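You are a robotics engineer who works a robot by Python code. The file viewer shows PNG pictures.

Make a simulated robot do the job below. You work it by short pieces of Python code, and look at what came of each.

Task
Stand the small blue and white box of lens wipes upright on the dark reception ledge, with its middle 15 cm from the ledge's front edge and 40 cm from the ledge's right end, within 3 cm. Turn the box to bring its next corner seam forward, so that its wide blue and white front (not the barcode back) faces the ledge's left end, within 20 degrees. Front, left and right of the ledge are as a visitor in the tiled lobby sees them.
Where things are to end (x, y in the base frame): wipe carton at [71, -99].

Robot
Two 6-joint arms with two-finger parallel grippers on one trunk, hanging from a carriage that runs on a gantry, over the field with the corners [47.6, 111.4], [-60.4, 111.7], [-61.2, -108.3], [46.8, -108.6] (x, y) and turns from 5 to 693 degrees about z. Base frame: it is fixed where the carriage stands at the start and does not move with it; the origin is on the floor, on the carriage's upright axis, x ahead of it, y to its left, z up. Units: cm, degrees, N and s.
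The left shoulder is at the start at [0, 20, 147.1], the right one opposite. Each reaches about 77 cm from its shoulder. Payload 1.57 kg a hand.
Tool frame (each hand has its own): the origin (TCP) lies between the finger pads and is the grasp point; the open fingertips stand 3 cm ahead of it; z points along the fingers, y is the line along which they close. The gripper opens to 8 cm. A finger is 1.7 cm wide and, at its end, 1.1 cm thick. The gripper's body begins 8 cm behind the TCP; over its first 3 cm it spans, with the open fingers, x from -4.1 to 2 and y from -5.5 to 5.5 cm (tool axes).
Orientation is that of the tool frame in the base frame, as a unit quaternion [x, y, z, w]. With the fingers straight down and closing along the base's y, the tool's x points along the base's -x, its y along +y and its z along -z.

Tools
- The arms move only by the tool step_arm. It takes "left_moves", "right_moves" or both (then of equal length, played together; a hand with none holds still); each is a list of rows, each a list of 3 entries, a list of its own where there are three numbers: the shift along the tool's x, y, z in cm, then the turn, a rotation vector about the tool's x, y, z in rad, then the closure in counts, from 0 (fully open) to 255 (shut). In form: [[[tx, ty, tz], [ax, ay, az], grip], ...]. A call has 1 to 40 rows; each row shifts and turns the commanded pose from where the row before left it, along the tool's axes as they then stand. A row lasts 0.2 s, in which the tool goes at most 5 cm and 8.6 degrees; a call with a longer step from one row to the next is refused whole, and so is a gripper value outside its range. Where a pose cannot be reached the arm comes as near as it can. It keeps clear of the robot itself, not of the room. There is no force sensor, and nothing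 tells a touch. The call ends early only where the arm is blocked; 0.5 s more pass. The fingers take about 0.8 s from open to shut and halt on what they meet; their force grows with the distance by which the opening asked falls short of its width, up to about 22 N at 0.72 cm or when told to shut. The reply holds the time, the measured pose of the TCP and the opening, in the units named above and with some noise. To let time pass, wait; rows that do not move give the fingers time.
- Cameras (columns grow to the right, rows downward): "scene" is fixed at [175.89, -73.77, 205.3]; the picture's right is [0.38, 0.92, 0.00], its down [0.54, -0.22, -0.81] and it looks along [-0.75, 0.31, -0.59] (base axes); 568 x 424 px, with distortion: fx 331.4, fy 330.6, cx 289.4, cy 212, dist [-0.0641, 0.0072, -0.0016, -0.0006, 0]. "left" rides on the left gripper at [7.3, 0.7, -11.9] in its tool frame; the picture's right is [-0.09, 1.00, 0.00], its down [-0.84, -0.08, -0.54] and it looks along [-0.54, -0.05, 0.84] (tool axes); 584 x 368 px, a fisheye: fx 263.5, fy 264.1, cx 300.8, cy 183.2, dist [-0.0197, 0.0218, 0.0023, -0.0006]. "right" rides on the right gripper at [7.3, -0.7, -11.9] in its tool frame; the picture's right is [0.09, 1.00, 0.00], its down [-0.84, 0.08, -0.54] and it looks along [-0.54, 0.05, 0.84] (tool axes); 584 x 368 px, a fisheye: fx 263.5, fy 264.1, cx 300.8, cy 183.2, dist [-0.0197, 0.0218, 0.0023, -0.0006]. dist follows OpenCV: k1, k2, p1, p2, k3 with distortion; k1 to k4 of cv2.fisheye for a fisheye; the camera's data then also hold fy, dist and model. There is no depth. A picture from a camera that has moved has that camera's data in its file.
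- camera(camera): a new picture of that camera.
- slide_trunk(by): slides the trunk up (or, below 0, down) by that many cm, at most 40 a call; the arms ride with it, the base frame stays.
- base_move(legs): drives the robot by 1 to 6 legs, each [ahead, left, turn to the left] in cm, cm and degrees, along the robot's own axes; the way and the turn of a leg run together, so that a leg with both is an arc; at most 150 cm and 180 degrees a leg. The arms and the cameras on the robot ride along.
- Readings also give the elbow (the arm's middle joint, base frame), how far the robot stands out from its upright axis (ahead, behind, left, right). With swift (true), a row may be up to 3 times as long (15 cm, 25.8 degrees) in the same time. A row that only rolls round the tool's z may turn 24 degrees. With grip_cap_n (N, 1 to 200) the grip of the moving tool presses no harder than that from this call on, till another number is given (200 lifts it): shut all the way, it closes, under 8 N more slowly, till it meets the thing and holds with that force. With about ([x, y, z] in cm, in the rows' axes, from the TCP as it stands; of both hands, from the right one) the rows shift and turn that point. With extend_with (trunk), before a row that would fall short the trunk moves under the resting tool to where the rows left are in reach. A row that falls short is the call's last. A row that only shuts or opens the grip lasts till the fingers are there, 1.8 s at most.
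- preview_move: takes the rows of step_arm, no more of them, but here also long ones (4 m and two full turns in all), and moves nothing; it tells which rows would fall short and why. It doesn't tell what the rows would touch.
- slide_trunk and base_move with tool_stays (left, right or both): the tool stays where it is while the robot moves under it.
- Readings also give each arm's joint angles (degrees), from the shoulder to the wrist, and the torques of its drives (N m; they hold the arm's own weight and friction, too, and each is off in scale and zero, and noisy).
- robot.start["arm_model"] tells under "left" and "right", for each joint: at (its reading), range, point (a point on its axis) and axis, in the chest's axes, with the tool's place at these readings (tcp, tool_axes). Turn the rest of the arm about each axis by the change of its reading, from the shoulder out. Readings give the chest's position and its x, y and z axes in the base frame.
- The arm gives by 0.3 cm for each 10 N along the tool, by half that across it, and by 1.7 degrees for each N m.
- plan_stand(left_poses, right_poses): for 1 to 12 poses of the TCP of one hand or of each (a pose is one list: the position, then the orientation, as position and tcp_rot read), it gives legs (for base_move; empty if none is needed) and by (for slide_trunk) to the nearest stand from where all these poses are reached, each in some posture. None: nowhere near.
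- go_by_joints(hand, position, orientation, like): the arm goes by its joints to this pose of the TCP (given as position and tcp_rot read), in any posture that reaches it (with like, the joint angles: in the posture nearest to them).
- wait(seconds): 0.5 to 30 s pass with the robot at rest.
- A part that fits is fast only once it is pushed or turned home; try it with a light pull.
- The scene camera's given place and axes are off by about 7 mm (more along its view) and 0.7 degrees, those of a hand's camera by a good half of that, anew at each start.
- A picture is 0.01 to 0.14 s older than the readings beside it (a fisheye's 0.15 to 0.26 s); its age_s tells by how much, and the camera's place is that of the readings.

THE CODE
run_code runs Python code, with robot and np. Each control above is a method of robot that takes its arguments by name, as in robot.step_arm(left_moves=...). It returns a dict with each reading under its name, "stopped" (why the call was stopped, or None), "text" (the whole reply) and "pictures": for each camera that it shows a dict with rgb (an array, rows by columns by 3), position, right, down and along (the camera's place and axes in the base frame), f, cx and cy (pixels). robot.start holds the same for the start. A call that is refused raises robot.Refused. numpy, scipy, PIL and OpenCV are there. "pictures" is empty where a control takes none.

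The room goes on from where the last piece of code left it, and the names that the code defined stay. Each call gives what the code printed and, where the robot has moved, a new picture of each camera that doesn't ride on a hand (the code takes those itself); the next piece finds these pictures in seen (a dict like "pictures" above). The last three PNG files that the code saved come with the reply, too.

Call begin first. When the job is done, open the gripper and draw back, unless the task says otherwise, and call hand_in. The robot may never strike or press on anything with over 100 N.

Request:
begin()

```text
The code runs in /workdir/runs/start0.
time_s: 0.0
left_position: [51.97, 20.07, 111.95]
left_tcp_rot: [-0.001, 0.877, 0.0, 0.48]
left_finger_gap: 7.99
left_joint angles: [0.0, 12.9, 0.0, 99.5, 0.0, -55.0, 0.0]
left_joint torques: [-0.01, 8.83, 0.13, 4.63, 0.01, 0.82, -0.07]
left_elbow: [10.1, 19.96, 117.98]
right_position: [51.99, -20.02, 111.99]
right_tcp_rot: [0.0, 0.877, 0.0, 0.481]
right_finger_gap: 7.99
right_joint angles: [0.0, 12.8, 0.0, 99.6, 0.0, -55.0, 0.0]
right_joint torques: [0.26, 8.76, -0.39, 4.37, -0.09, 0.91, 0.06]
right_elbow: [10.11, -20.14, 118.43]
trunk travel left (down, up): [-55.0, 8.6]
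robot x, y, heading: [0.69, 0.26, -0.1]
stands out: [55.0, 9.4, 26.3, 26.3]
chest position: [-0.02, 0.03, 146.95]
chest axes: [[1.0, 0.0, 0.0], [0.0, 1.0, 0.0], [0.0, 0.0, 1.0]]
at 0 s; pictures: scene
```

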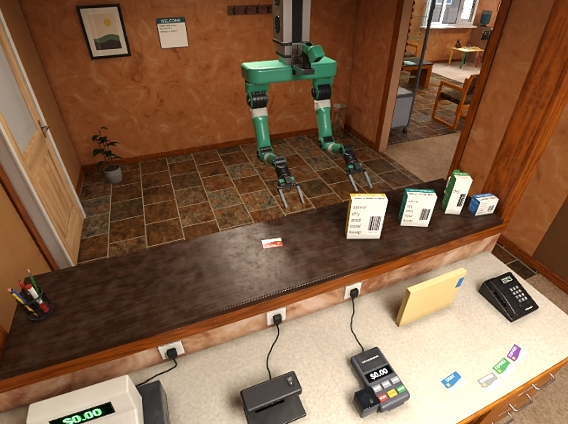

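```python
from PIL import Image
import json
print(robot.start.keys())
print(robot.start['arm_model'])
def save(p,name,scale=2):
    im=Image.fromarray(p['rgb'].astype(np.uint8))
    im=im.resize((im.width*scale,im.height*scale),Image.LANCZOS); im.save(name)
s=robot.camera(camera='scene'); print(s['text'])
ps=s['pictures']['scene']; print({k:v for k,v in ps.items() if k!='rgb'})
save(ps,'scene.png',3)
l=robot.camera(camera='left'); pl=l['pictures']['left']; print({k:v for k,v in pl.items() if k!='rgb'})
save(pl,'left.png')
r=robot.camera(camera='right'); pr=r['pictures']['right']
save(pr,'right.png')
```

```text
dict_keys(['stopped', 'text', 'time_s', 'left_position', 'left_tcp_rot', 'left_finger_gap', 'left_joint angles', 'left_joint torques', 'left_elbow', 'right_position', 'right_tcp_rot', 'right_finger_gap', 'right_joint angles', 'right_joint torques', 'right_elbow', 'trunk travel left (down, up)', 'robot x, y, heading', 'stands out', 'chest position', 'chest axes', 'pictures', 'arm_model'])
{'left': {'at': [0.0, 12.87, 0.0, 99.52, 0.0, -55.0, 0.0], 'range': [[-107.0, 107.0], [-66.0, 124.0], [0.0, 0.0], [2.0, 147.0], [-164.0, 164.0], [-55.0, 115.0], [-172.0, 172.0]], 'point': [[0.0, 19.96, 9.52], [0.0, 19.96, 0.0], [2.02, 19.96, -8.86], [10.0, 19.96, -28.78], [18.23, 19.96, -29.01], [33.01, 19.96, -22.92], [38.91, 19.96, -26.69]], 'axis': [[0.0, 0.0, 1.0], [0.0, -1.0, 0.0], [0.0, 0.0, 0.0], [0.0, -1.0, 0.0], [-0.9247, 0.0, -0.3808], [0.0, -1.0, 0.0], [-0.8423, 0.0, 0.539]], 'slides': [False, False, False, False, False, False, False], 'tcp': [51.97, 19.96, -35.05], 'tool_axes': [[-0.539, 0.0001, -0.8423], [0.0, 1.0, 0.0001], [0.8423, 0.0, -0.539]]}, 'right': {'at': [0.0, 12.85, 0.0, 99.62, -0.02, -55.0, 0.03], 'range': [[-107.0, 107.0], [-66.0, 124.0], [0.0, 0.0], [2.0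, 147.0], [-164.0, 164.0], [-55.0, 115.0], [-172.0, 172.0]], 'point': [[0.0, -19.96, 9.52], [0.0, -19.96, 0.0], [2.02, -19.96, -8.86], [9.99, -19.96, -28.79], [18.22, -19.96, -29.0], [33.0, -19.96, -22.89], [38.9, -19.96, -26.65]], 'axis': [[0.0, 0.0, -1.0], [0.0, -1.0, 0.0], [0.0, 0.0, 0.0], [0.0, -1.0, 0.0], [0.9241, 0.0, 0.3822], [-0.0001, -1.0, 0.0004], [0.8431, -0.0003, -0.5378]], 'slides': [False, False, False, False, False, False, False], 'tcp': [51.97, -19.96, -34.99], 'tool_axes': [[-0.5378, 0.0003, -0.8431], [0.0004, 1.0, 0.0001], [0.8431, -0.0003, -0.5378]]}}
taken
{'position': array([175.89, -73.77, 205.3 ]), 'right': array([0.3807, 0.9247, 0.    ]), 'down': array([ 0.5422, -0.2232, -0.81  ]), 'along': array([-0.7491,  0.3084, -0.5864]), 'f': 331.4, 'cx': 289.4, 'cy': 212.0, 'fy': 330.6, 'dist': array([-0.0641,  0.0072, -0.0016, -0.0006,  0.    ]), 'model': 'radial', 'age_s': 0.107}
{'position': array([ 37.86,  20.76, 112.16]), 'right': array([0.049 , 0.9958, 0.0766]), 'down': array([-0.0064, -0.0764,  0.9971]), 'along': array([ 0.9988, -0.0494,  0.0026]), 'f': 263.5, 'cx': 300.8, 'cy': 183.2, 'fy': 264.1, 'dist': array([-0.0197,  0.0218,  0.0023, -0.0006]), 'model': 'fisheye', 'age_s': 0.18}
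at 0 s; pictures: scene.png, left.png, right.png
```

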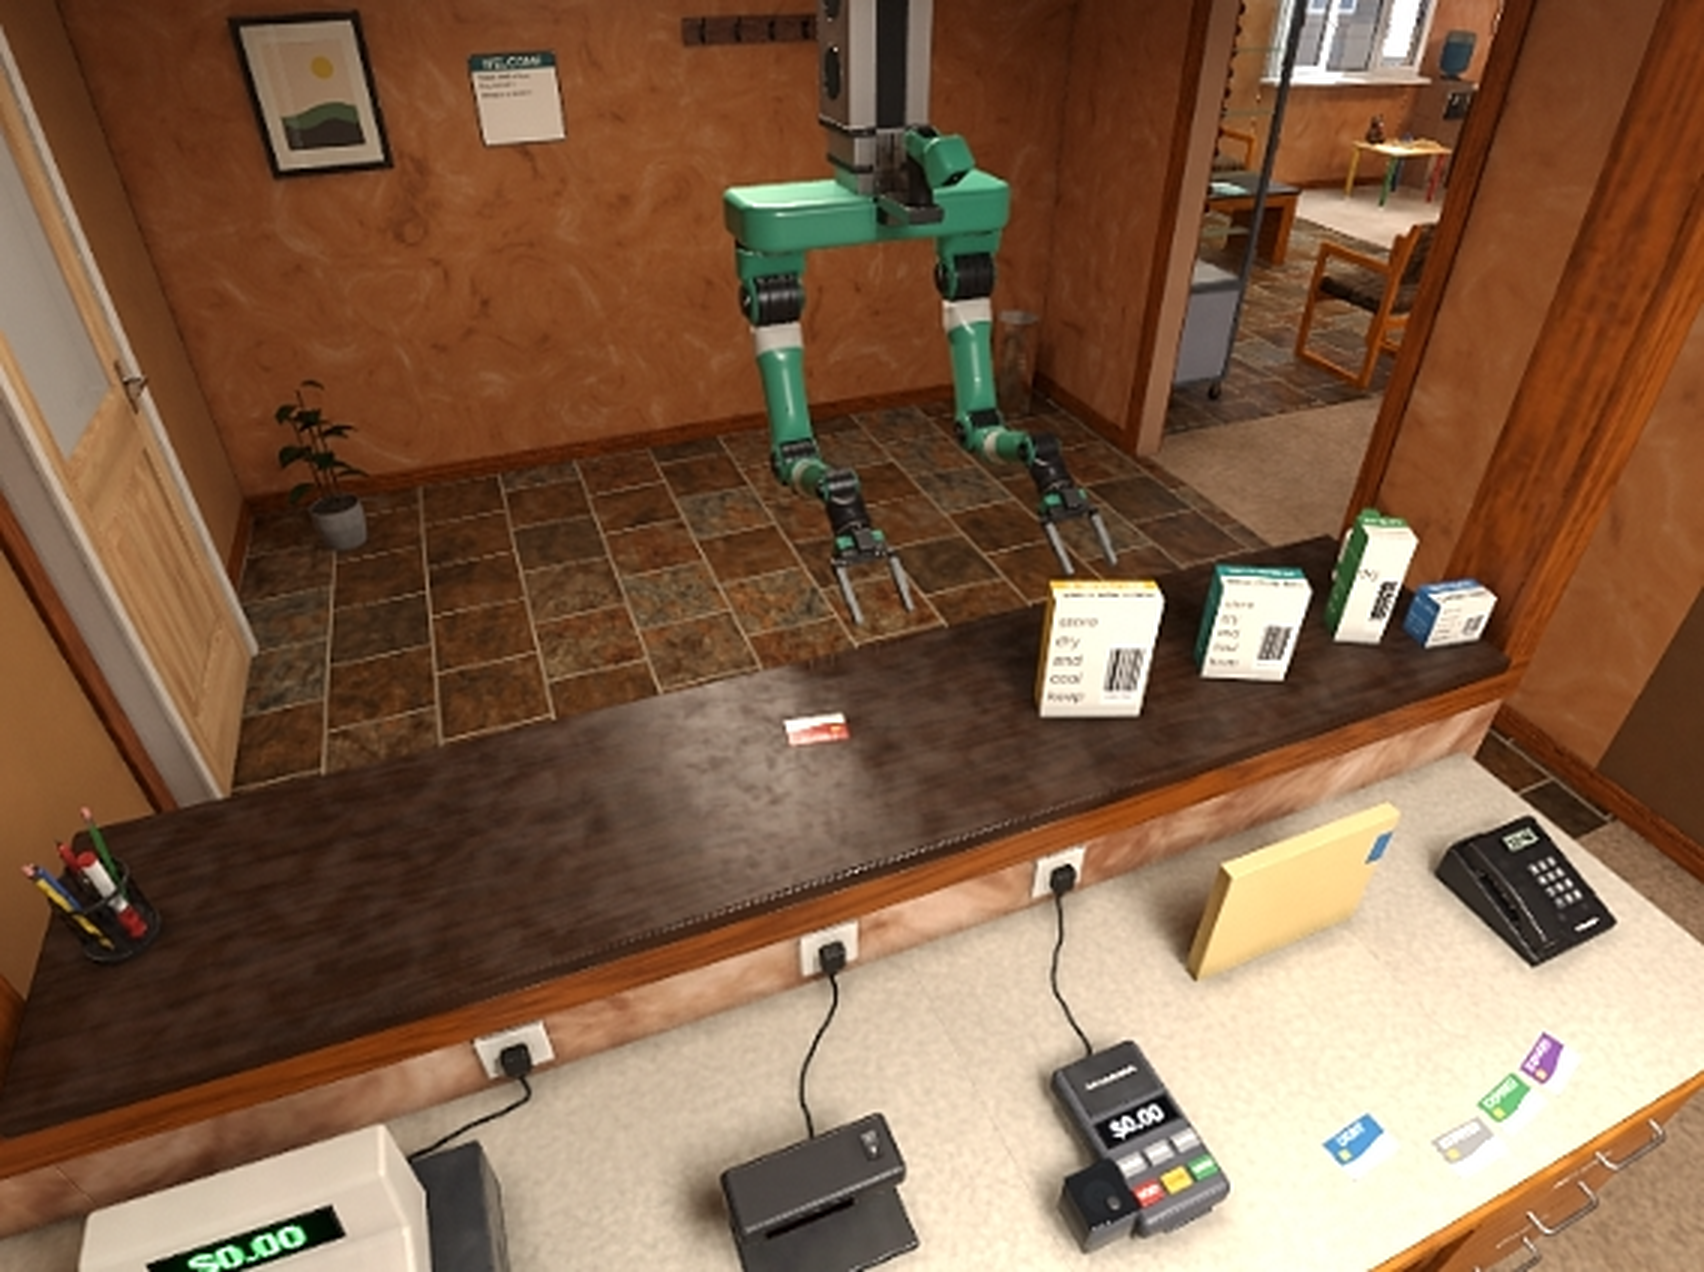

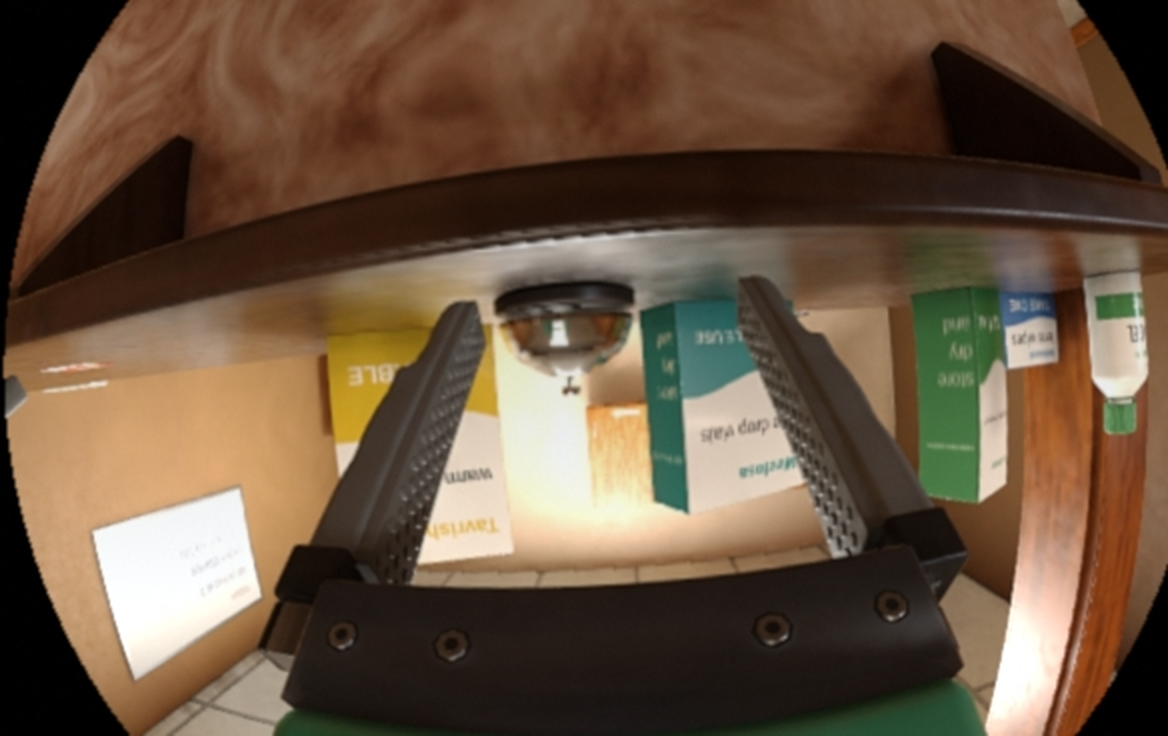

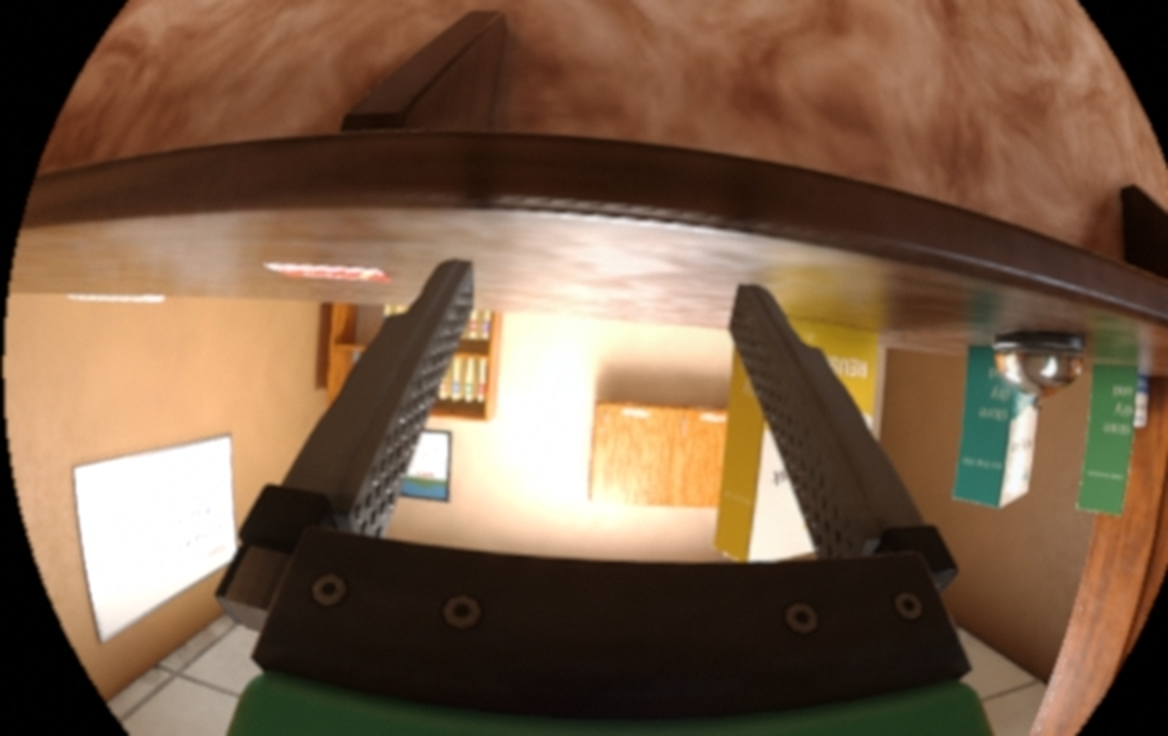

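```python
import cv2
from scipy.spatial.transform import Rotation as R
def Rc(p): return np.array([p['right'],p['down'],p['along']])
def Kof(p): return np.array([[p['f'],0,p['cx']],[0,p.get('fy',p['f']),p['cy']],[0,0,1.]])
def ray(p,u,v):
    pt=np.array([[[u,v]]],float)
    if p.get('model')=='fisheye':
        # own inversion
        x=(u-p['cx'])/p['f']; y=(v-p['cy'])/p['fy']; td=np.hypot(x,y); k=p['dist']; t=td
        for i in range(30):
            f=t*(1+k[0]*t**2+k[1]*t**4+k[2]*t**6+k[3]*t**8)-td
            df=1+3*k[0]*t**2+5*k[1]*t**4+7*k[2]*t**6+9*k[3]*t**8
            t-=f/df
        d=np.array([np.sin(t)*x/max(td,1e-9),np.sin(t)*y/max(td,1e-9),np.cos(t)])
    else:
        q=cv2.undistortPointsIter(pt,Kof(p),np.array(p['dist']),None,None,(cv2.TERM_CRITERIA_COUNT|cv2.TERM_CRITERIA_EPS,100,1e-9))[0,0]
        d=np.array([q[0],q[1],1.])
    d=Rc(p).T@d
    return np.array(p['position'],float), d/np.linalg.norm(d)
def proj(p,X):
    X=np.atleast_2d(np.array(X,float)); c=(X-np.array(p['position']))@Rc(p).T
    k=p['dist']
    if p.get('model')=='fisheye':
        r=np.hypot(c[:,0],c[:,1]); t=np.arctan2(r,c[:,2])
        td=t*(1+k[0]*t**2+k[1]*t**4+k[2]*t**6+k[3]*t**8)
        return np.stack([p['cx']+p['f']*td*c[:,0]/np.maximum(r,1e-9),p['cy']+p['fy']*td*c[:,1]/np.maximum(r,1e-9)],1)
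    o,_=cv2.projectPoints(c,np.zeros(3),np.zeros(3),Kof(p),np.array(k))
    return o[:,0]
def onz(p,u,v,z):
    o,d=ray(p,u,v); return o+d*(z-o[2])/d[2]
def tri(obs):
    A=np.zeros((3,3));b=np.zeros(3); rs=[]
    for p,u,v in obs:
        o,d=ray(p,u,v); M=np.eye(3)-np.outer(d,d); A+=M;b+=M@o; rs.append((o,M))
    X=np.linalg.solve(A,b)
    return X,[round(float(np.linalg.norm(M@(X-o))),2) for o,M in rs]
def crop(p,name,box,scale=6,rot=False,grid=True):
    im=Image.fromarray(p['rgb'].astype(np.uint8)).crop(box)
    im=im.resize((im.width*scale,im.height*scale),Image.BICUBIC)
    if grid:
        from PIL import ImageDraw
        d=ImageDraw.Draw(im)
        for u in range((box[0]//10+1)*10,box[2],10):
            x=(u-box[0]+.5)*scale; d.line([x,0,x,8],fill=(0,255,255)); d.text((x+2,8),str(u),fill=(0,255,255))
        for v in range((box[1]//10+1)*10,box[3],10):
            y=(v-box[1]+.5)*scale; d.line([0,y,8,y],fill=(0,255,255)); d.text((10,y-5),str(v),fill=(0,255,255))
    if rot: im=im.rotate(180)
    im.save(name)
np.set_printoptions(precision=2,suppress=True)
print(tri([(ps,816/3,730/3),(pr,328/2,272/2),(pl,72/2,368/2)]))
for z in (105,107,109):
  print(z)
  for n,(u,v) in dict(wl=(1424,645),wr=(1484,638),wlb=(1405,627),lfl=(1335,535),lfr=(75,835),lbl=(1510,665),lbr=(0,1135),f1=(800,662),b1=(800,880),g=(1335,640)).items():
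    print(n,onz(ps,u/3,v/3,z))
crop(ps,'c.png',(400,150,520,235),10)
crop(pl,'d.png',(440,110,584,260),7)
```

```text
(array([ 71.32, -38.49, 107.9 ]), [0.67, 0.49, 0.53])
105
wl [ 87.06  67.04 105.  ]
wr [ 89.74  78.87 105.  ]
wlb [ 81.68  68.15 105.  ]
lfl [ 51.57  80.25 105.  ]
lfr [  49.8  -141.22  105.  ]
lbl [ 97.22  76.48 105.  ]
lbr [  96.4  -139.94  105.  ]
f1 [ 50.28 -34.3  105.  ]
b1 [ 94.14 -49.61 105.  ]
g [ 79.81  53.42 105.  ]
107
wl [ 88.84  64.23 107.  ]
wr [ 91.46  75.83 107.  ]
wlb [ 83.55  65.32 107.  ]
lfl [ 54.05  77.18 107.  ]
lfr [  52.31 -139.88  107.  ]
lbl [ 98.79  73.48 107.  ]
lbr [  97.99 -138.62  107.  ]
f1 [ 52.78 -35.09 107.  ]
b1 [ 95.77 -50.09 107.  ]
g [ 81.72  50.89 107.  ]
109
wl [ 90.61  61.42 109.  ]
wr [ 93.18  72.78 109.  ]
wlb [ 85.43  62.49 109.  ]
lfl [ 56.53  74.11 109.  ]
lfr [  54.83 -138.53  109.  ]
lbl [100.36  70.49 109.  ]
lbr [  99.57 -137.3   109.  ]
f1 [ 55.29 -35.88 109.  ]
b1 [ 97.4  -50.58 109.  ]
g [ 83.64  48.35 109.  ]
at 0 s; pictures: c.png, d.png
```

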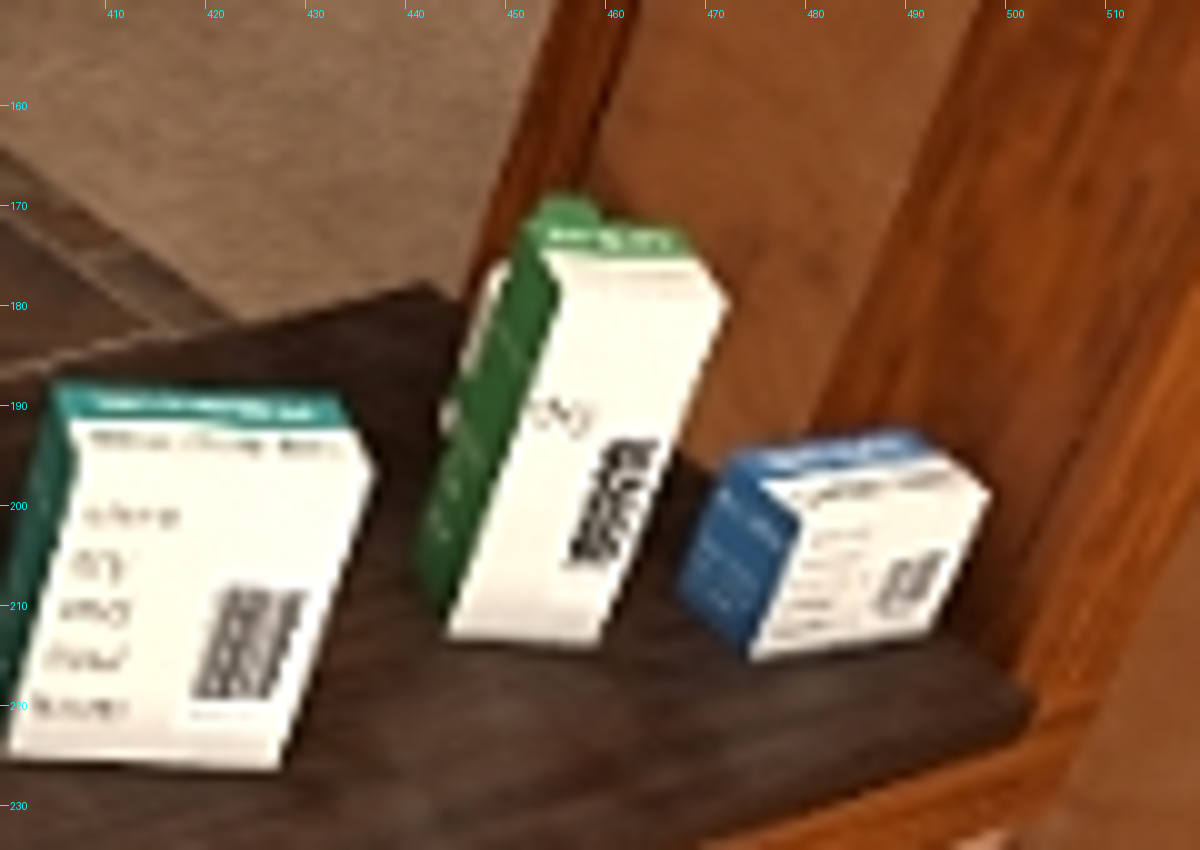

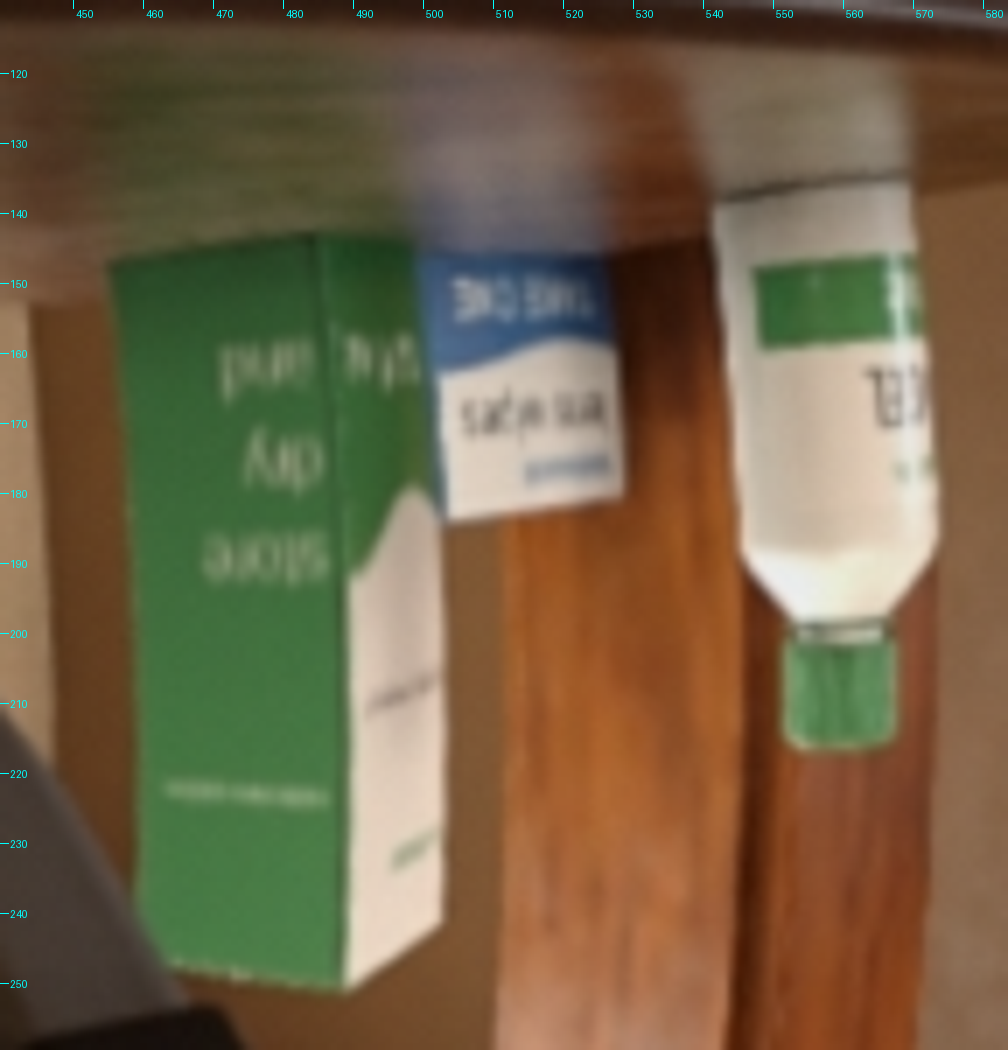

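```python
AM=robot.start['arm_model']
from scipy.optimize import least_squares
def fk(hand,q,full=False):
    m=AM[hand]; T=np.eye(4); pts=[]
    for i in range(7):
        a=np.array(m['axis'][i],float); p=np.array(m['point'][i],float)
        pts.append((T@np.r_[p,1])[:3])
        if np.linalg.norm(a)<.5: continue
        Rm=R.from_rotvec(a/np.linalg.norm(a)*np.radians(q[i]-m['at'][i])).as_matrix()
        Ti=np.eye(4);Ti[:3,:3]=Rm;Ti[:3,3]=p-Rm@p
        T=T@Ti
    T0=np.eye(4);T0[:3,:3]=R.from_matrix(np.array(m['tool_axes']).T).as_matrix();T0[:3,3]=m['tcp']
    T=T@T0
    return (T,np.array(pts)) if full else T
def chestT(r):
    T=np.eye(4);T[:3,:3]=np.array(r['chest axes']).T;T[:3,3]=r['chest position'];return T
def toolT(r,h):
    T=np.eye(4);T[:3,:3]=R.from_quat(r[h+'_tcp_rot']).as_matrix();T[:3,3]=r[h+'_position'];return T
def mkchest(x,y,z,hd):
    T=np.eye(4);T[:3,:3]=R.from_euler('z',hd,degrees=True).as_matrix();T[:3,3]=[x,y,z];return T
IDX=[0,1,3,4,5,6]
def ik(hand,Tw,C,q0=None,n=12,seed=0):
    Tt=np.linalg.inv(C)@Tw; rg=np.array(AM[hand]['range'])[IDX]
    def full(x):
        q=np.zeros(7);q[IDX]=x;return q
    def f(x):
        T=fk(hand,full(x)); return np.r_[T[:3,3]-Tt[:3,3],20*R.from_matrix(T[:3,:3]@Tt[:3,:3].T).as_rotvec()]
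    rng=np.random.default_rng(seed); sols=[]
    starts=[np.clip(np.array(q0)[IDX],rg[:,0]+.01,rg[:,1]-.01)] if q0 is not None else [rng.uniform(rg[:,0],rg[:,1]) for _ in range(n)]
    for s in starts:
        o=least_squares(f,s,bounds=(rg[:,0],rg[:,1]),max_nfev=60)
        e=np.linalg.norm(o.fun)
        if q0 is not None: return full(o.x),e
        if e<0.05 and not any(np.abs(full(o.x)-t).max()<2 for t in sols): sols.append(full(o.x))
    return sols
def show(r):
    for k in ['stopped','time_s','left_position','left_tcp_rot','left_finger_gap','left_joint angles','left_joint torques','left_elbow','right_position','right_joint angles','robot x, y, heading','chest position','trunk travel left (down, up)','stands out']:
        print(k,r.get(k))
r=robot.slide_trunk(by=8.5); show(r); print(r['text'])
print(chestT(r)@fk('left',r['left_joint angles'])); print(toolT(r,'left'))
pl2=robot.camera(camera='left')['pictures']['left']; save(pl2,'left.png')
```

```text
stopped None
time_s 1.5
left_position [51.9, 19.89, 120.56]
left_tcp_rot [0.0, 0.877, 0.0, 0.48]
left_finger_gap 7.99
left_joint angles [0.0, 12.9, 0.0, 99.5, 0.0, -55.0, 0.0]
left_joint torques [-0.1, 8.46, 0.28, 4.79, 0.0, 0.77, -0.03]
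left_elbow [10.19, 19.98, 126.76]
right_position [52.04, -19.78, 120.48]
right_joint angles [0.0, 12.8, 0.0, 99.6, 0.0, -55.0, 0.0]
robot x, y, heading [0.69, 0.26, -0.1]
chest position [0.04, 0.1, 155.45]
trunk travel left (down, up) [-63.5, 0.1]
stands out [54.9, 9.4, 26.3, 26.3]
time_s: 1.5
left_position: [51.9, 19.89, 120.56]
left_tcp_rot: [0.0, 0.877, 0.0, 0.48]
left_finger_gap: 7.99
left_joint angles: [0.0, 12.9, 0.0, 99.5, 0.0, -55.0, 0.0]
left_joint torques: [-0.1, 8.46, 0.28, 4.79, 0.0, 0.77, -0.03]
left_elbow: [10.19, 19.98, 126.76]
right_position: [52.04, -19.78, 120.48]
right_tcp_rot: [-0.001, 0.877, 0.001, 0.481]
right_finger_gap: 7.99
right_joint angles: [0.0, 12.8, 0.0, 99.6, 0.0, -55.0, 0.0]
right_joint torques: [0.62, 8.6, -0.14, 4.56, -0.1, 0.84, 0.08]
right_elbow: [9.82, -19.97, 126.8]
trunk travel left (down, up): [-63.5, 0.1]
robot x, y, heading: [0.69, 0.26, -0.1]
stands out: [54.9, 9.4, 26.3, 26.3]
chest position: [0.04, 0.1, 155.45]
chest axes: [[1.0, 0.0, -0.0001], [0.0, 1.0, 0.0], [0.0001, 0.0, 1.0]]
[[ -0.54   0.     0.84  52.02]
 [  0.     1.     0.    20.06]
 [ -0.84   0.    -0.54 120.41]
 [  0.     0.     0.     1.  ]]
[[ -0.54   0.     0.84  51.9 ]
 [  0.     1.     0.    19.89]
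 [ -0.84   0.    -0.54 120.56]
 [  0.     0.     0.     1.  ]]
at 1 s; pictures: scene, left.png
```

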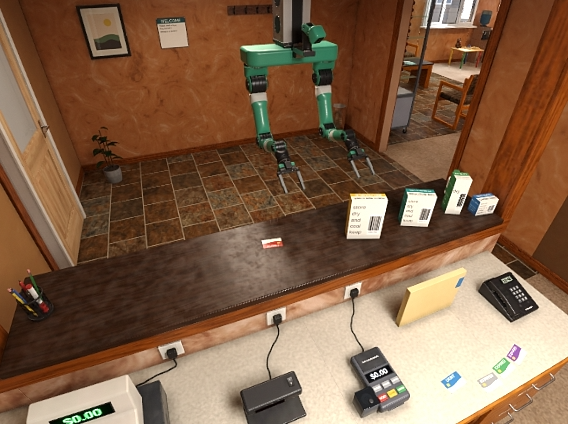

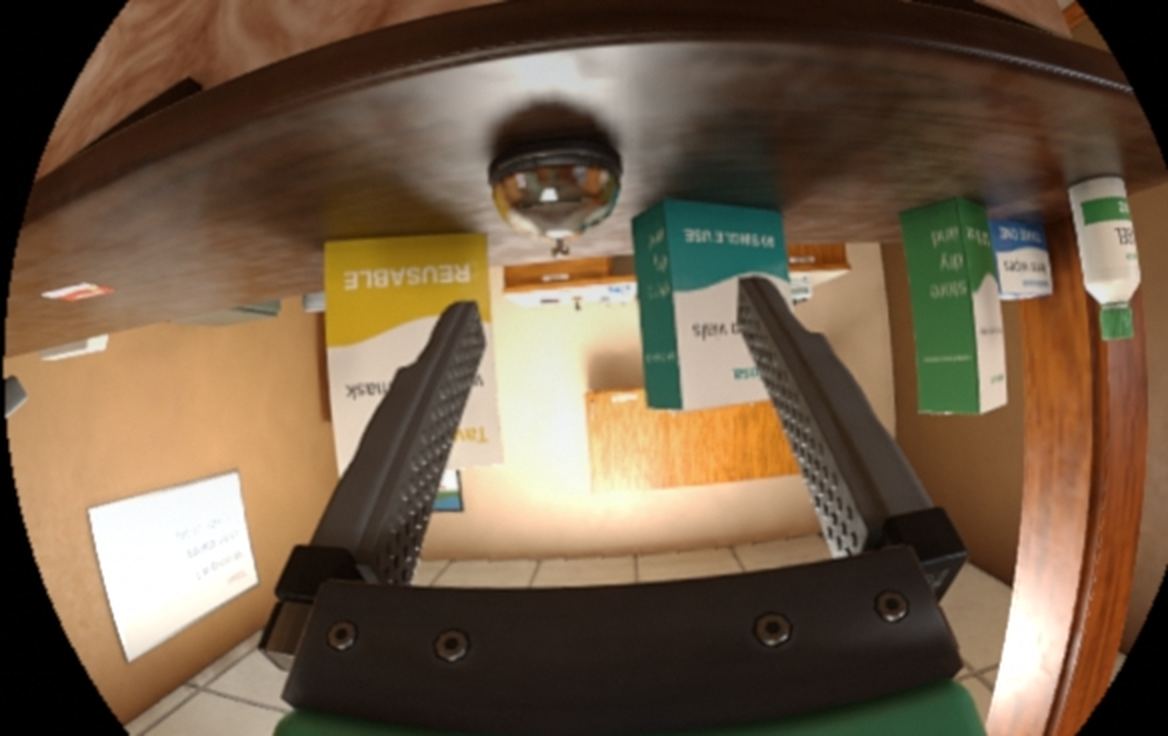

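```python
P={}
P['s0']=ps;P['l0']=pl;P['r0']=pr;P['l1']=pl2
def cam(n,c='left'):
    P[n]=robot.camera(camera=c)['pictures'][c]; return P[n]
def saver(p,name,scale=2):
    im=Image.fromarray(p['rgb'].astype(np.uint8)).rotate(180)
    im=im.resize((im.width*scale,im.height*scale),Image.LANCZOS); im.save(name)
r=robot.base_move(legs=[[-3,22,0]]); robot.wait(seconds=0.5); cam('l2');
r=robot.base_move(legs=[[0,20,0]]); show(r); robot.wait(seconds=0.5); cam('l3'); cam('r3','right')
save(P['l2'],'a.png');save(P['l3'],'b.png');save(P['r3'],'c.png')
```

```text
stopped None
time_s 5.6
left_position [49.06, 62.04, 120.47]
left_tcp_rot [0.0, 0.877, 0.0, 0.48]
left_finger_gap 7.99
left_joint angles [0.0, 12.9, 0.0, 99.7, 0.0, -55.3, 0.0]
left_joint torques [-0.15, 8.69, 0.19, 4.7, -0.04, 0.82, -0.02]
left_elbow [7.07, 62.45, 126.48]
right_position [49.02, 22.13, 120.54]
right_joint angles [0.0, 12.9, 0.0, 99.8, 0.0, -55.2, 0.0]
robot x, y, heading [-3.18, 42.16, -0.1]
chest position [-2.94, 42.28, 155.5]
trunk travel left (down, up) [-63.4, 0.2]
stands out [54.9, 9.4, 26.3, 26.3]
at 6 s; pictures: scene, a.png, b.png, c.png
```

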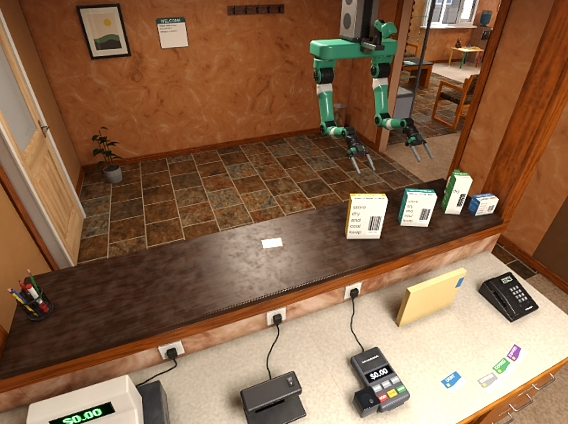

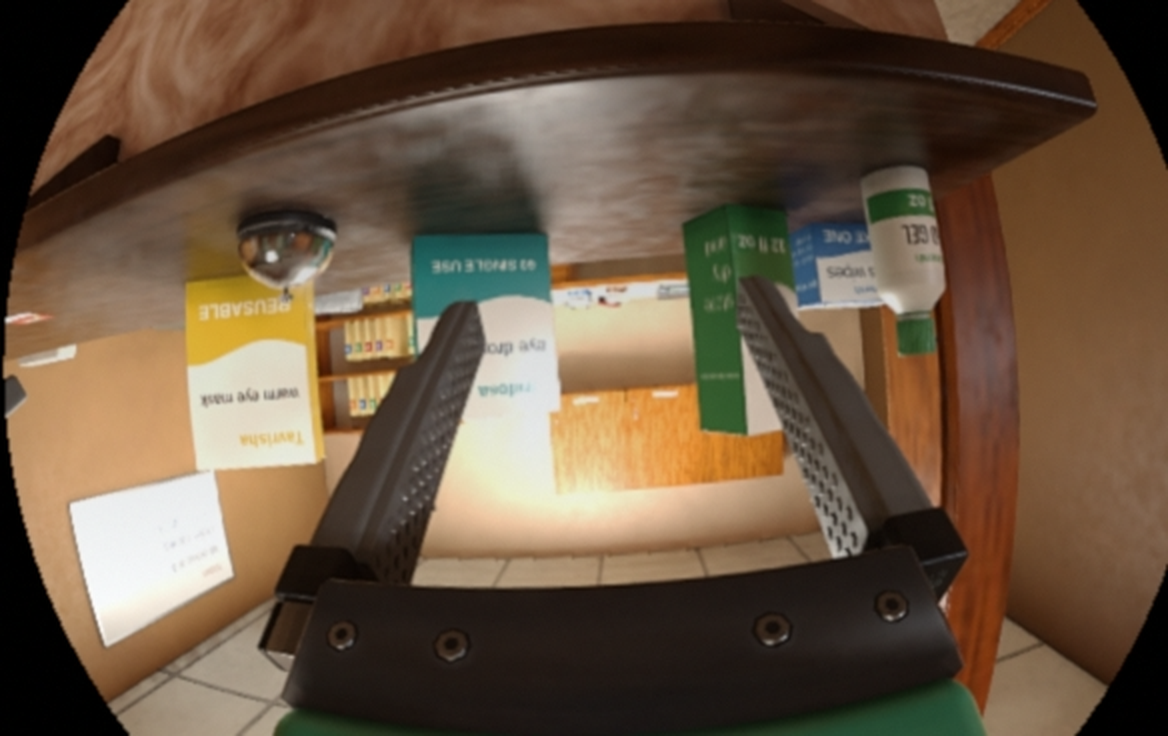

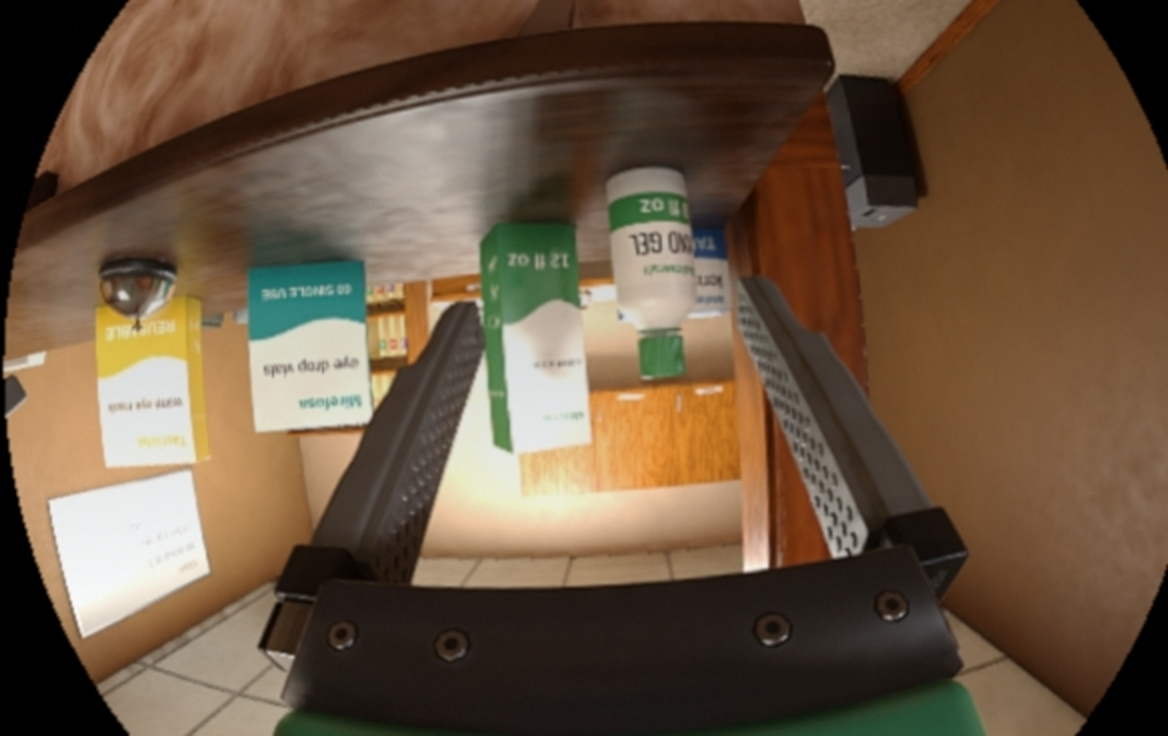

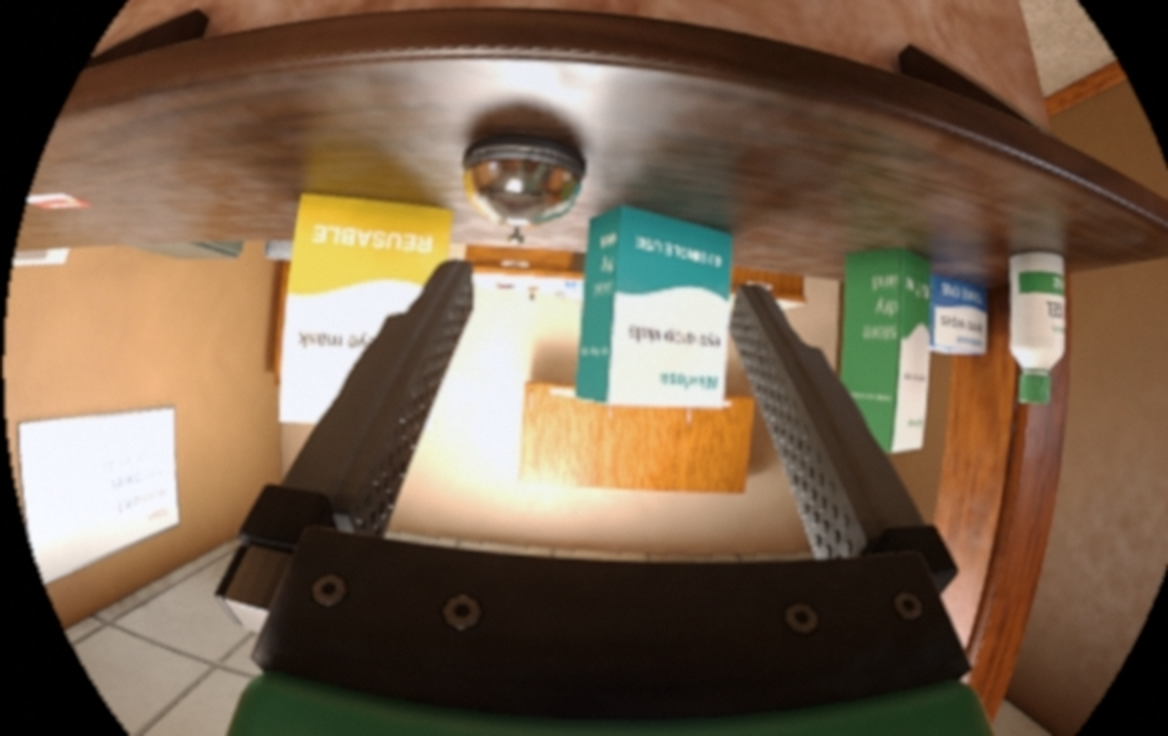

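```python
crop(P['l2'],'a.png',(330,60,520,230),6)
crop(P['l3'],'b.png',(225,60,435,240),6)
crop(P['r3'],'c.png',(410,105,560,235),8)
```

```text
at 6 s; pictures: a.png, b.png, c.png
```

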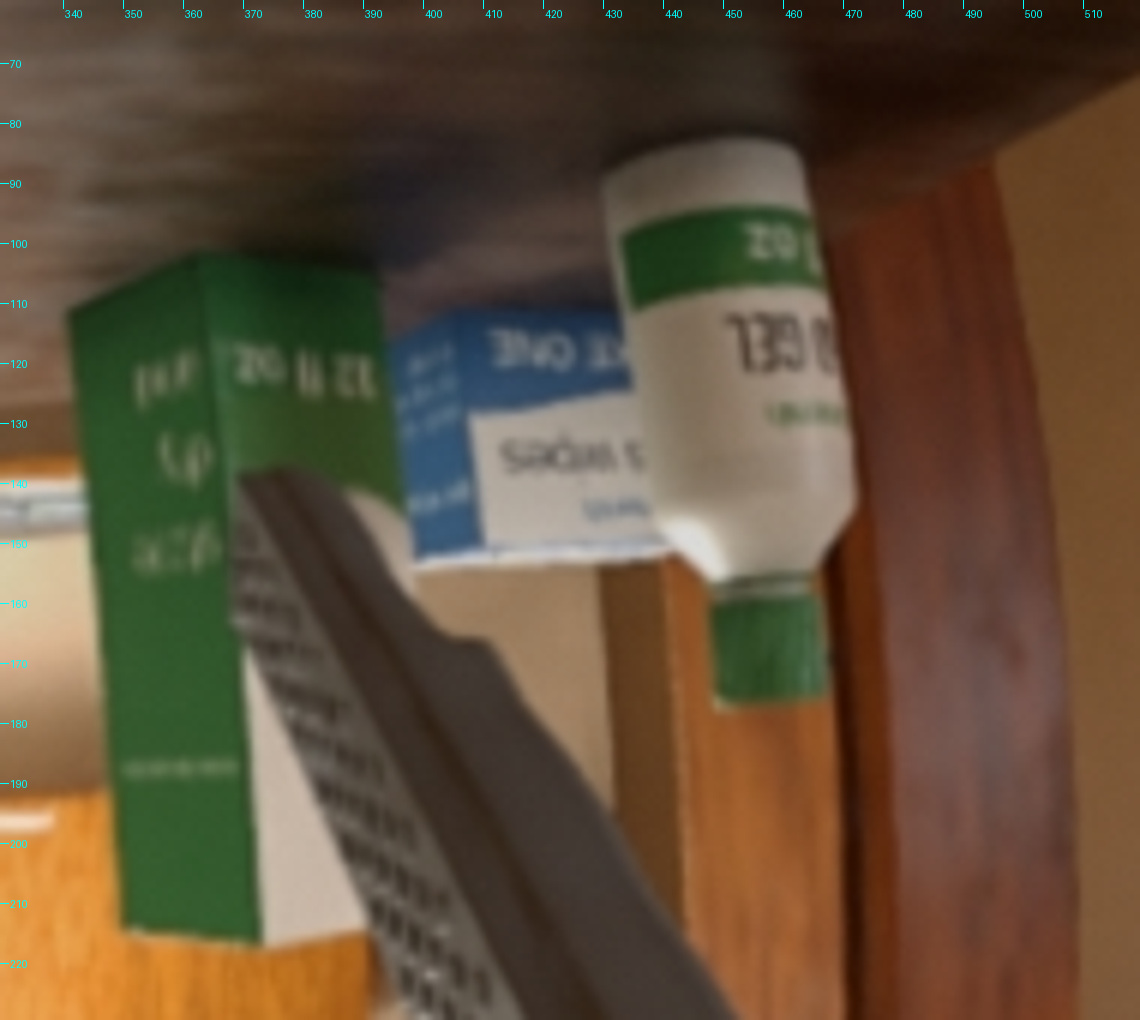

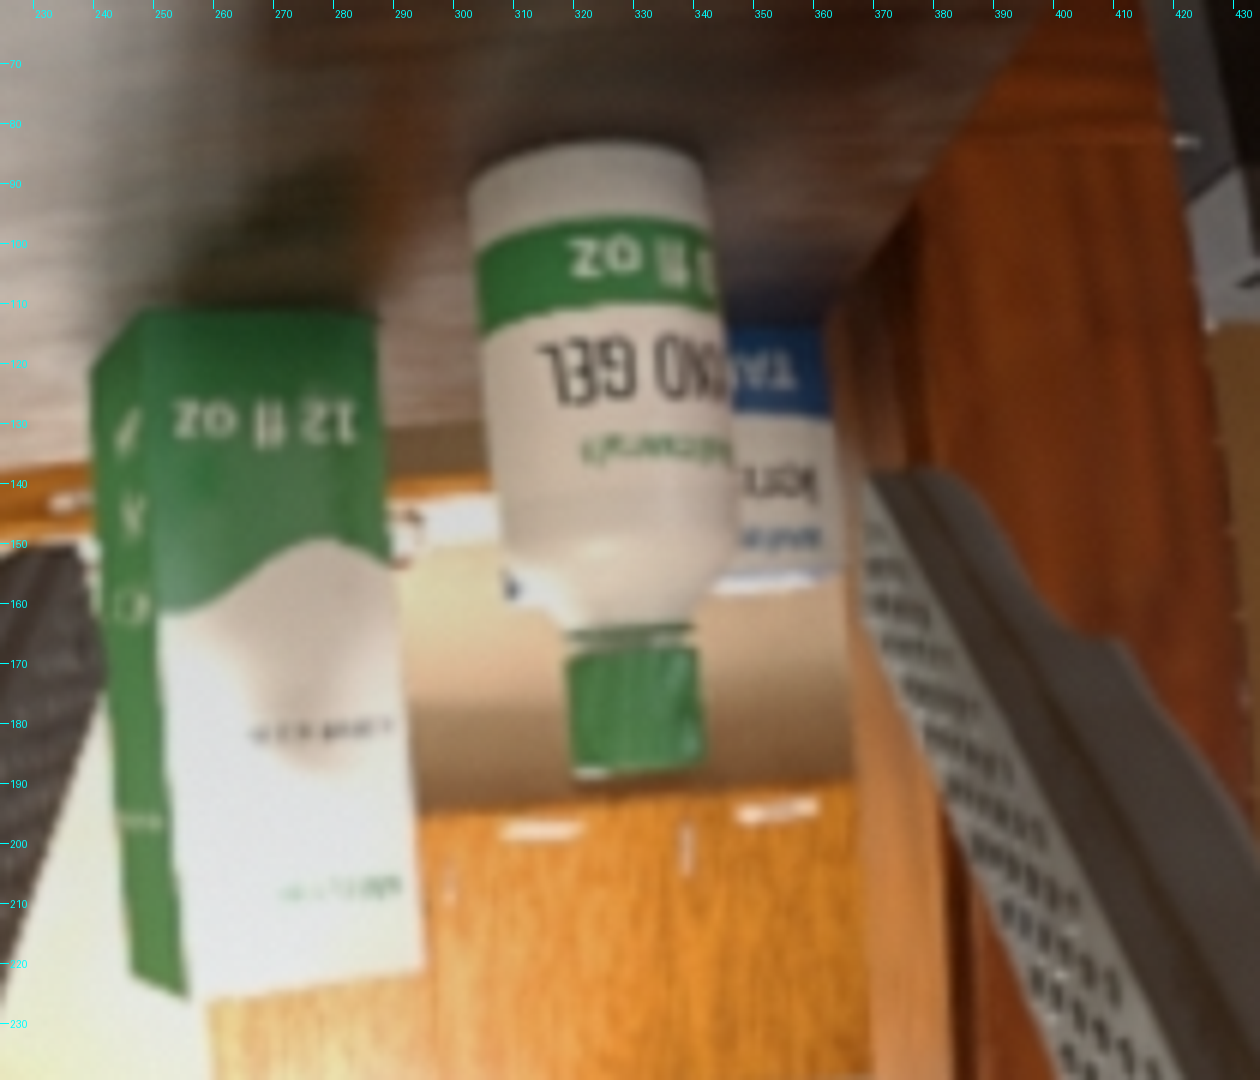

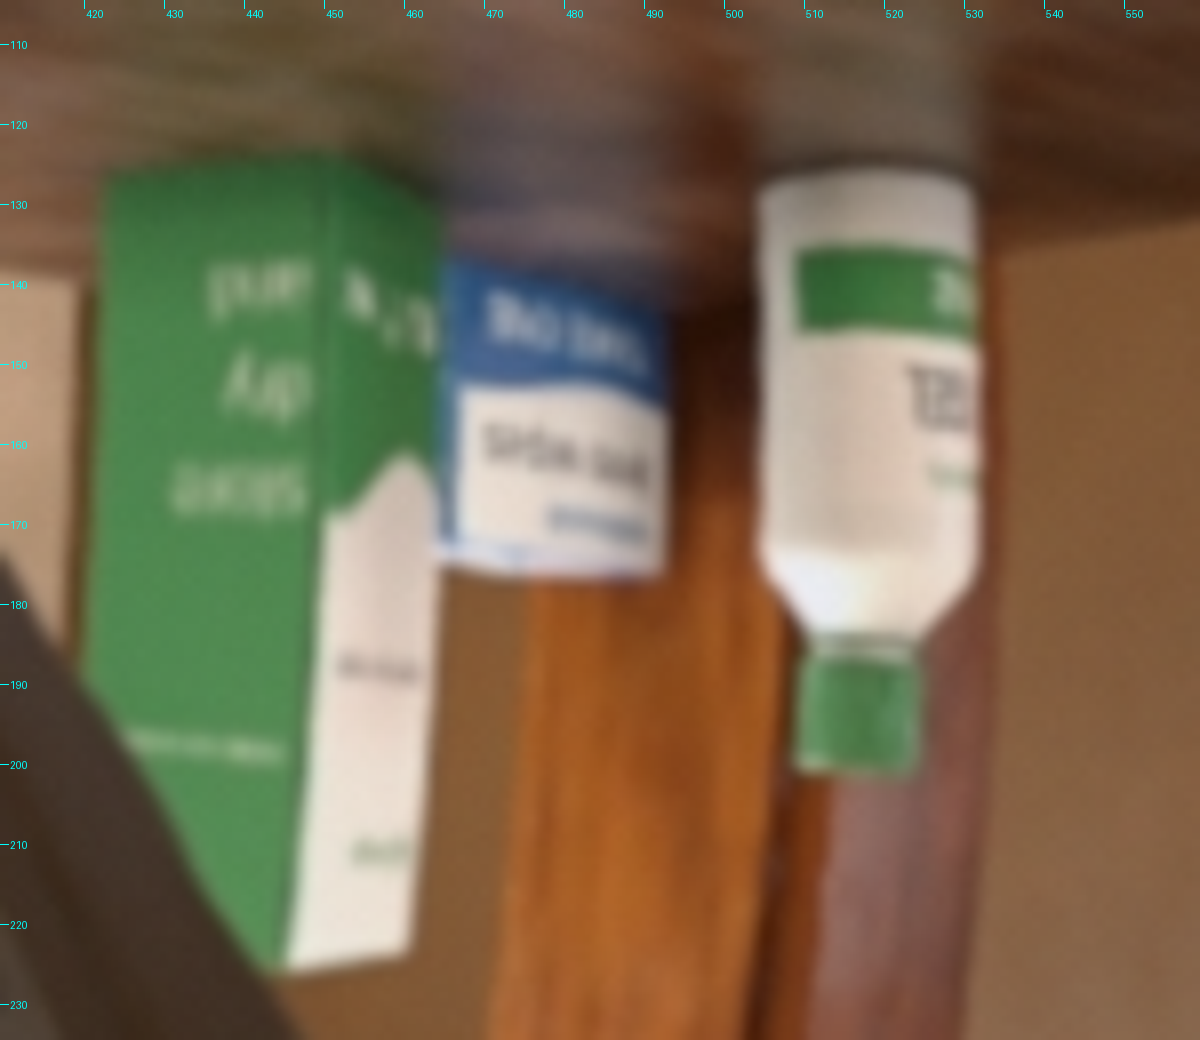

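```python
l0,l1,l2,l3,r3=[P[k] for k in ['l0','l1','l2','l3','r3']]
T={}
T['green FRb']=tri([(l0,484.5,143),(l2,362.5,101.5),(l3,248,111.5),(r3,450.5,123.5)])
T['green FRt']=tri([(l0,489,251),(l2,373,217),(l3,255.5,226),(r3,445.3,226)])
T['green FLt']=tri([(l0,502.5,241),(l3,295,221),(r3,460.5,223.5)])
T['green BRb']=tri([(l0,455,147.5),(l2,340.5,111.5),(l3,239.5,120.5),(r3,422.5,126.5),(ps,444.3,213)])
T['green BRt']=tri([(l0,459.5,246),(l2,349.5,214),(l3,246.5,221.5),(ps,455.5,178.5)])
T['w FRb']=tri([(l0,501,145.5),(l2,405.5,111),(r3,467,136.5),(ps,467.3,208.3)])
T['w FRt']=tri([(l0,503.5,184),(l2,410,150.5),(r3,466.5,172.5),(ps,472,195)])
T['w FLb']=tri([(l0,526.5,146),(l3,361.5,113.5),(r3,493,143.5)])
T['w FLt']=tri([(l0,528.5,180.3),(l3,364,154),(r3,492.7,176),(ps,490,192.3)])
T['cap']=tri([(l0,559.5,216),(l2,458,176.5),(l3,331,188),(r3,516.5,200.5),(ps,456,170)])
T['ledge corner']=tri([(l2,1096/2,106/2),(l3,833/2,66/2),(ps,442.5,177.7)])
T['post']=tri([(l2,495,84.5),(l3,421,83)])
T['teal FRt']=tri([(l1,680/2,409/2),(l3,256/2,431/2),(r3,607/2,402/2)])
T['teal FLt']=tri([(l2,559/2,410/2),(l3,372/2,424/2),(r3,724/2,405/2)])
T['yel FLt']=tri([(l1,500/2,463/2),(l2,316/2,463/2),(l3,196/2,462/2)])
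T['yel FRt']=tri([(r3,280/2,421/2),(l2,197/2,469/2),(l3,106/2,466/2)])
T['bell']=tri([(l1,561/2,251/2),(l2,287/2,304/2),(r3,517/2,239/2)])
for k,v in T.items(): print(k,v)
for n,(u,v) in dict(BRb=(474.5,215.5),BLb=(492.5,212.7),FRb=(467.3,208.3)).items(): print(n,onz(ps,u,v,108))
for n,(u,v) in dict(BRt=(479.7,200.7),BLt=(498.5,198.7),FRt=(472,195),FLt=(490,192.3)).items(): print(n,onz(ps,u,v,116.5))
for u,v in [(378,93),(366,107),(392,70),(400,58),(410,44)]: print(onz(l3,u,v,108))
```

```text
green FRb (array([ 78.69,  52.4 , 107.43]), [0.2, 0.17, 0.25, 0.52])
green FRt (array([ 78.42,  52.41, 127.32]), [0.26, 0.12, 0.13, 0.44])
green FLt (array([ 81.85,  58.86, 127.23]), [0.22, 0.26, 0.38])
green BRb (array([ 83.29,  48.83, 107.85]), [0.3, 0.24, 0.64, 0.91, 0.81])
green BRt (array([ 82.96,  49.15, 127.38]), [0.74, 0.27, 0.48, 1.02])
w FRb (array([ 84.84,  62.35, 107.84]), [0.37, 0.34, 1.01, 1.07])
w FRt (array([ 84.85,  62.27, 116.09]), [0.33, 0.34, 0.81, 0.99])
w FLb (array([ 87.83,  73.68, 107.24]), [0.38, 0.23, 0.56])
w FLt (array([ 86.75,  72.97, 116.06]), [0.36, 0.19, 0.83, 1.14])
cap (array([ 70.18,  64.5 , 121.77]), [0.44, 0.22, 0.52, 1.06, 1.49])
ledge corner (array([ 55.29,  73.21, 108.12]), [0.81, 0.18, 0.78])
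post (array([ 82.06,  85.77, 102.5 ]), [0.38, 0.38])
teal FRt (array([ 79.01,  24.41, 124.39]), [0.17, 0.34, 0.49])
teal FLt (array([ 84.52,  36.08, 124.45]), [0.14, 0.5, 0.64])
yel FLt (array([ 83.91,   8.54, 128.82]), [0.1, 0.06, 0.08])
yel FRt (array([ 78.74,  -5.94, 128.7 ]), [0.32, 0.11, 0.25])
bell (array([ 69.2 ,  17.08, 113.51]), [0.15, 0.51, 0.56])
BRb [ 90.01  62.4  108.  ]
BLb [ 91.9  73.2 108. ]
FRb [ 83.81  63.89 108.  ]
BRt [ 89.38  62.82 116.5 ]
BLt [ 91.77  73.35 116.5 ]
FRt [ 84.02  63.3  116.5 ]
FLt [ 85.75  74.25 116.5 ]
[ 73.12  73.73 108.  ]
[ 81.    73.33 108.  ]
[ 64.19  73.44 108.  ]
[ 60.77  73.42 108.  ]
[ 57.46  73.48 108.  ]
at 6 s; pictures: none, as the robot has not moved
```

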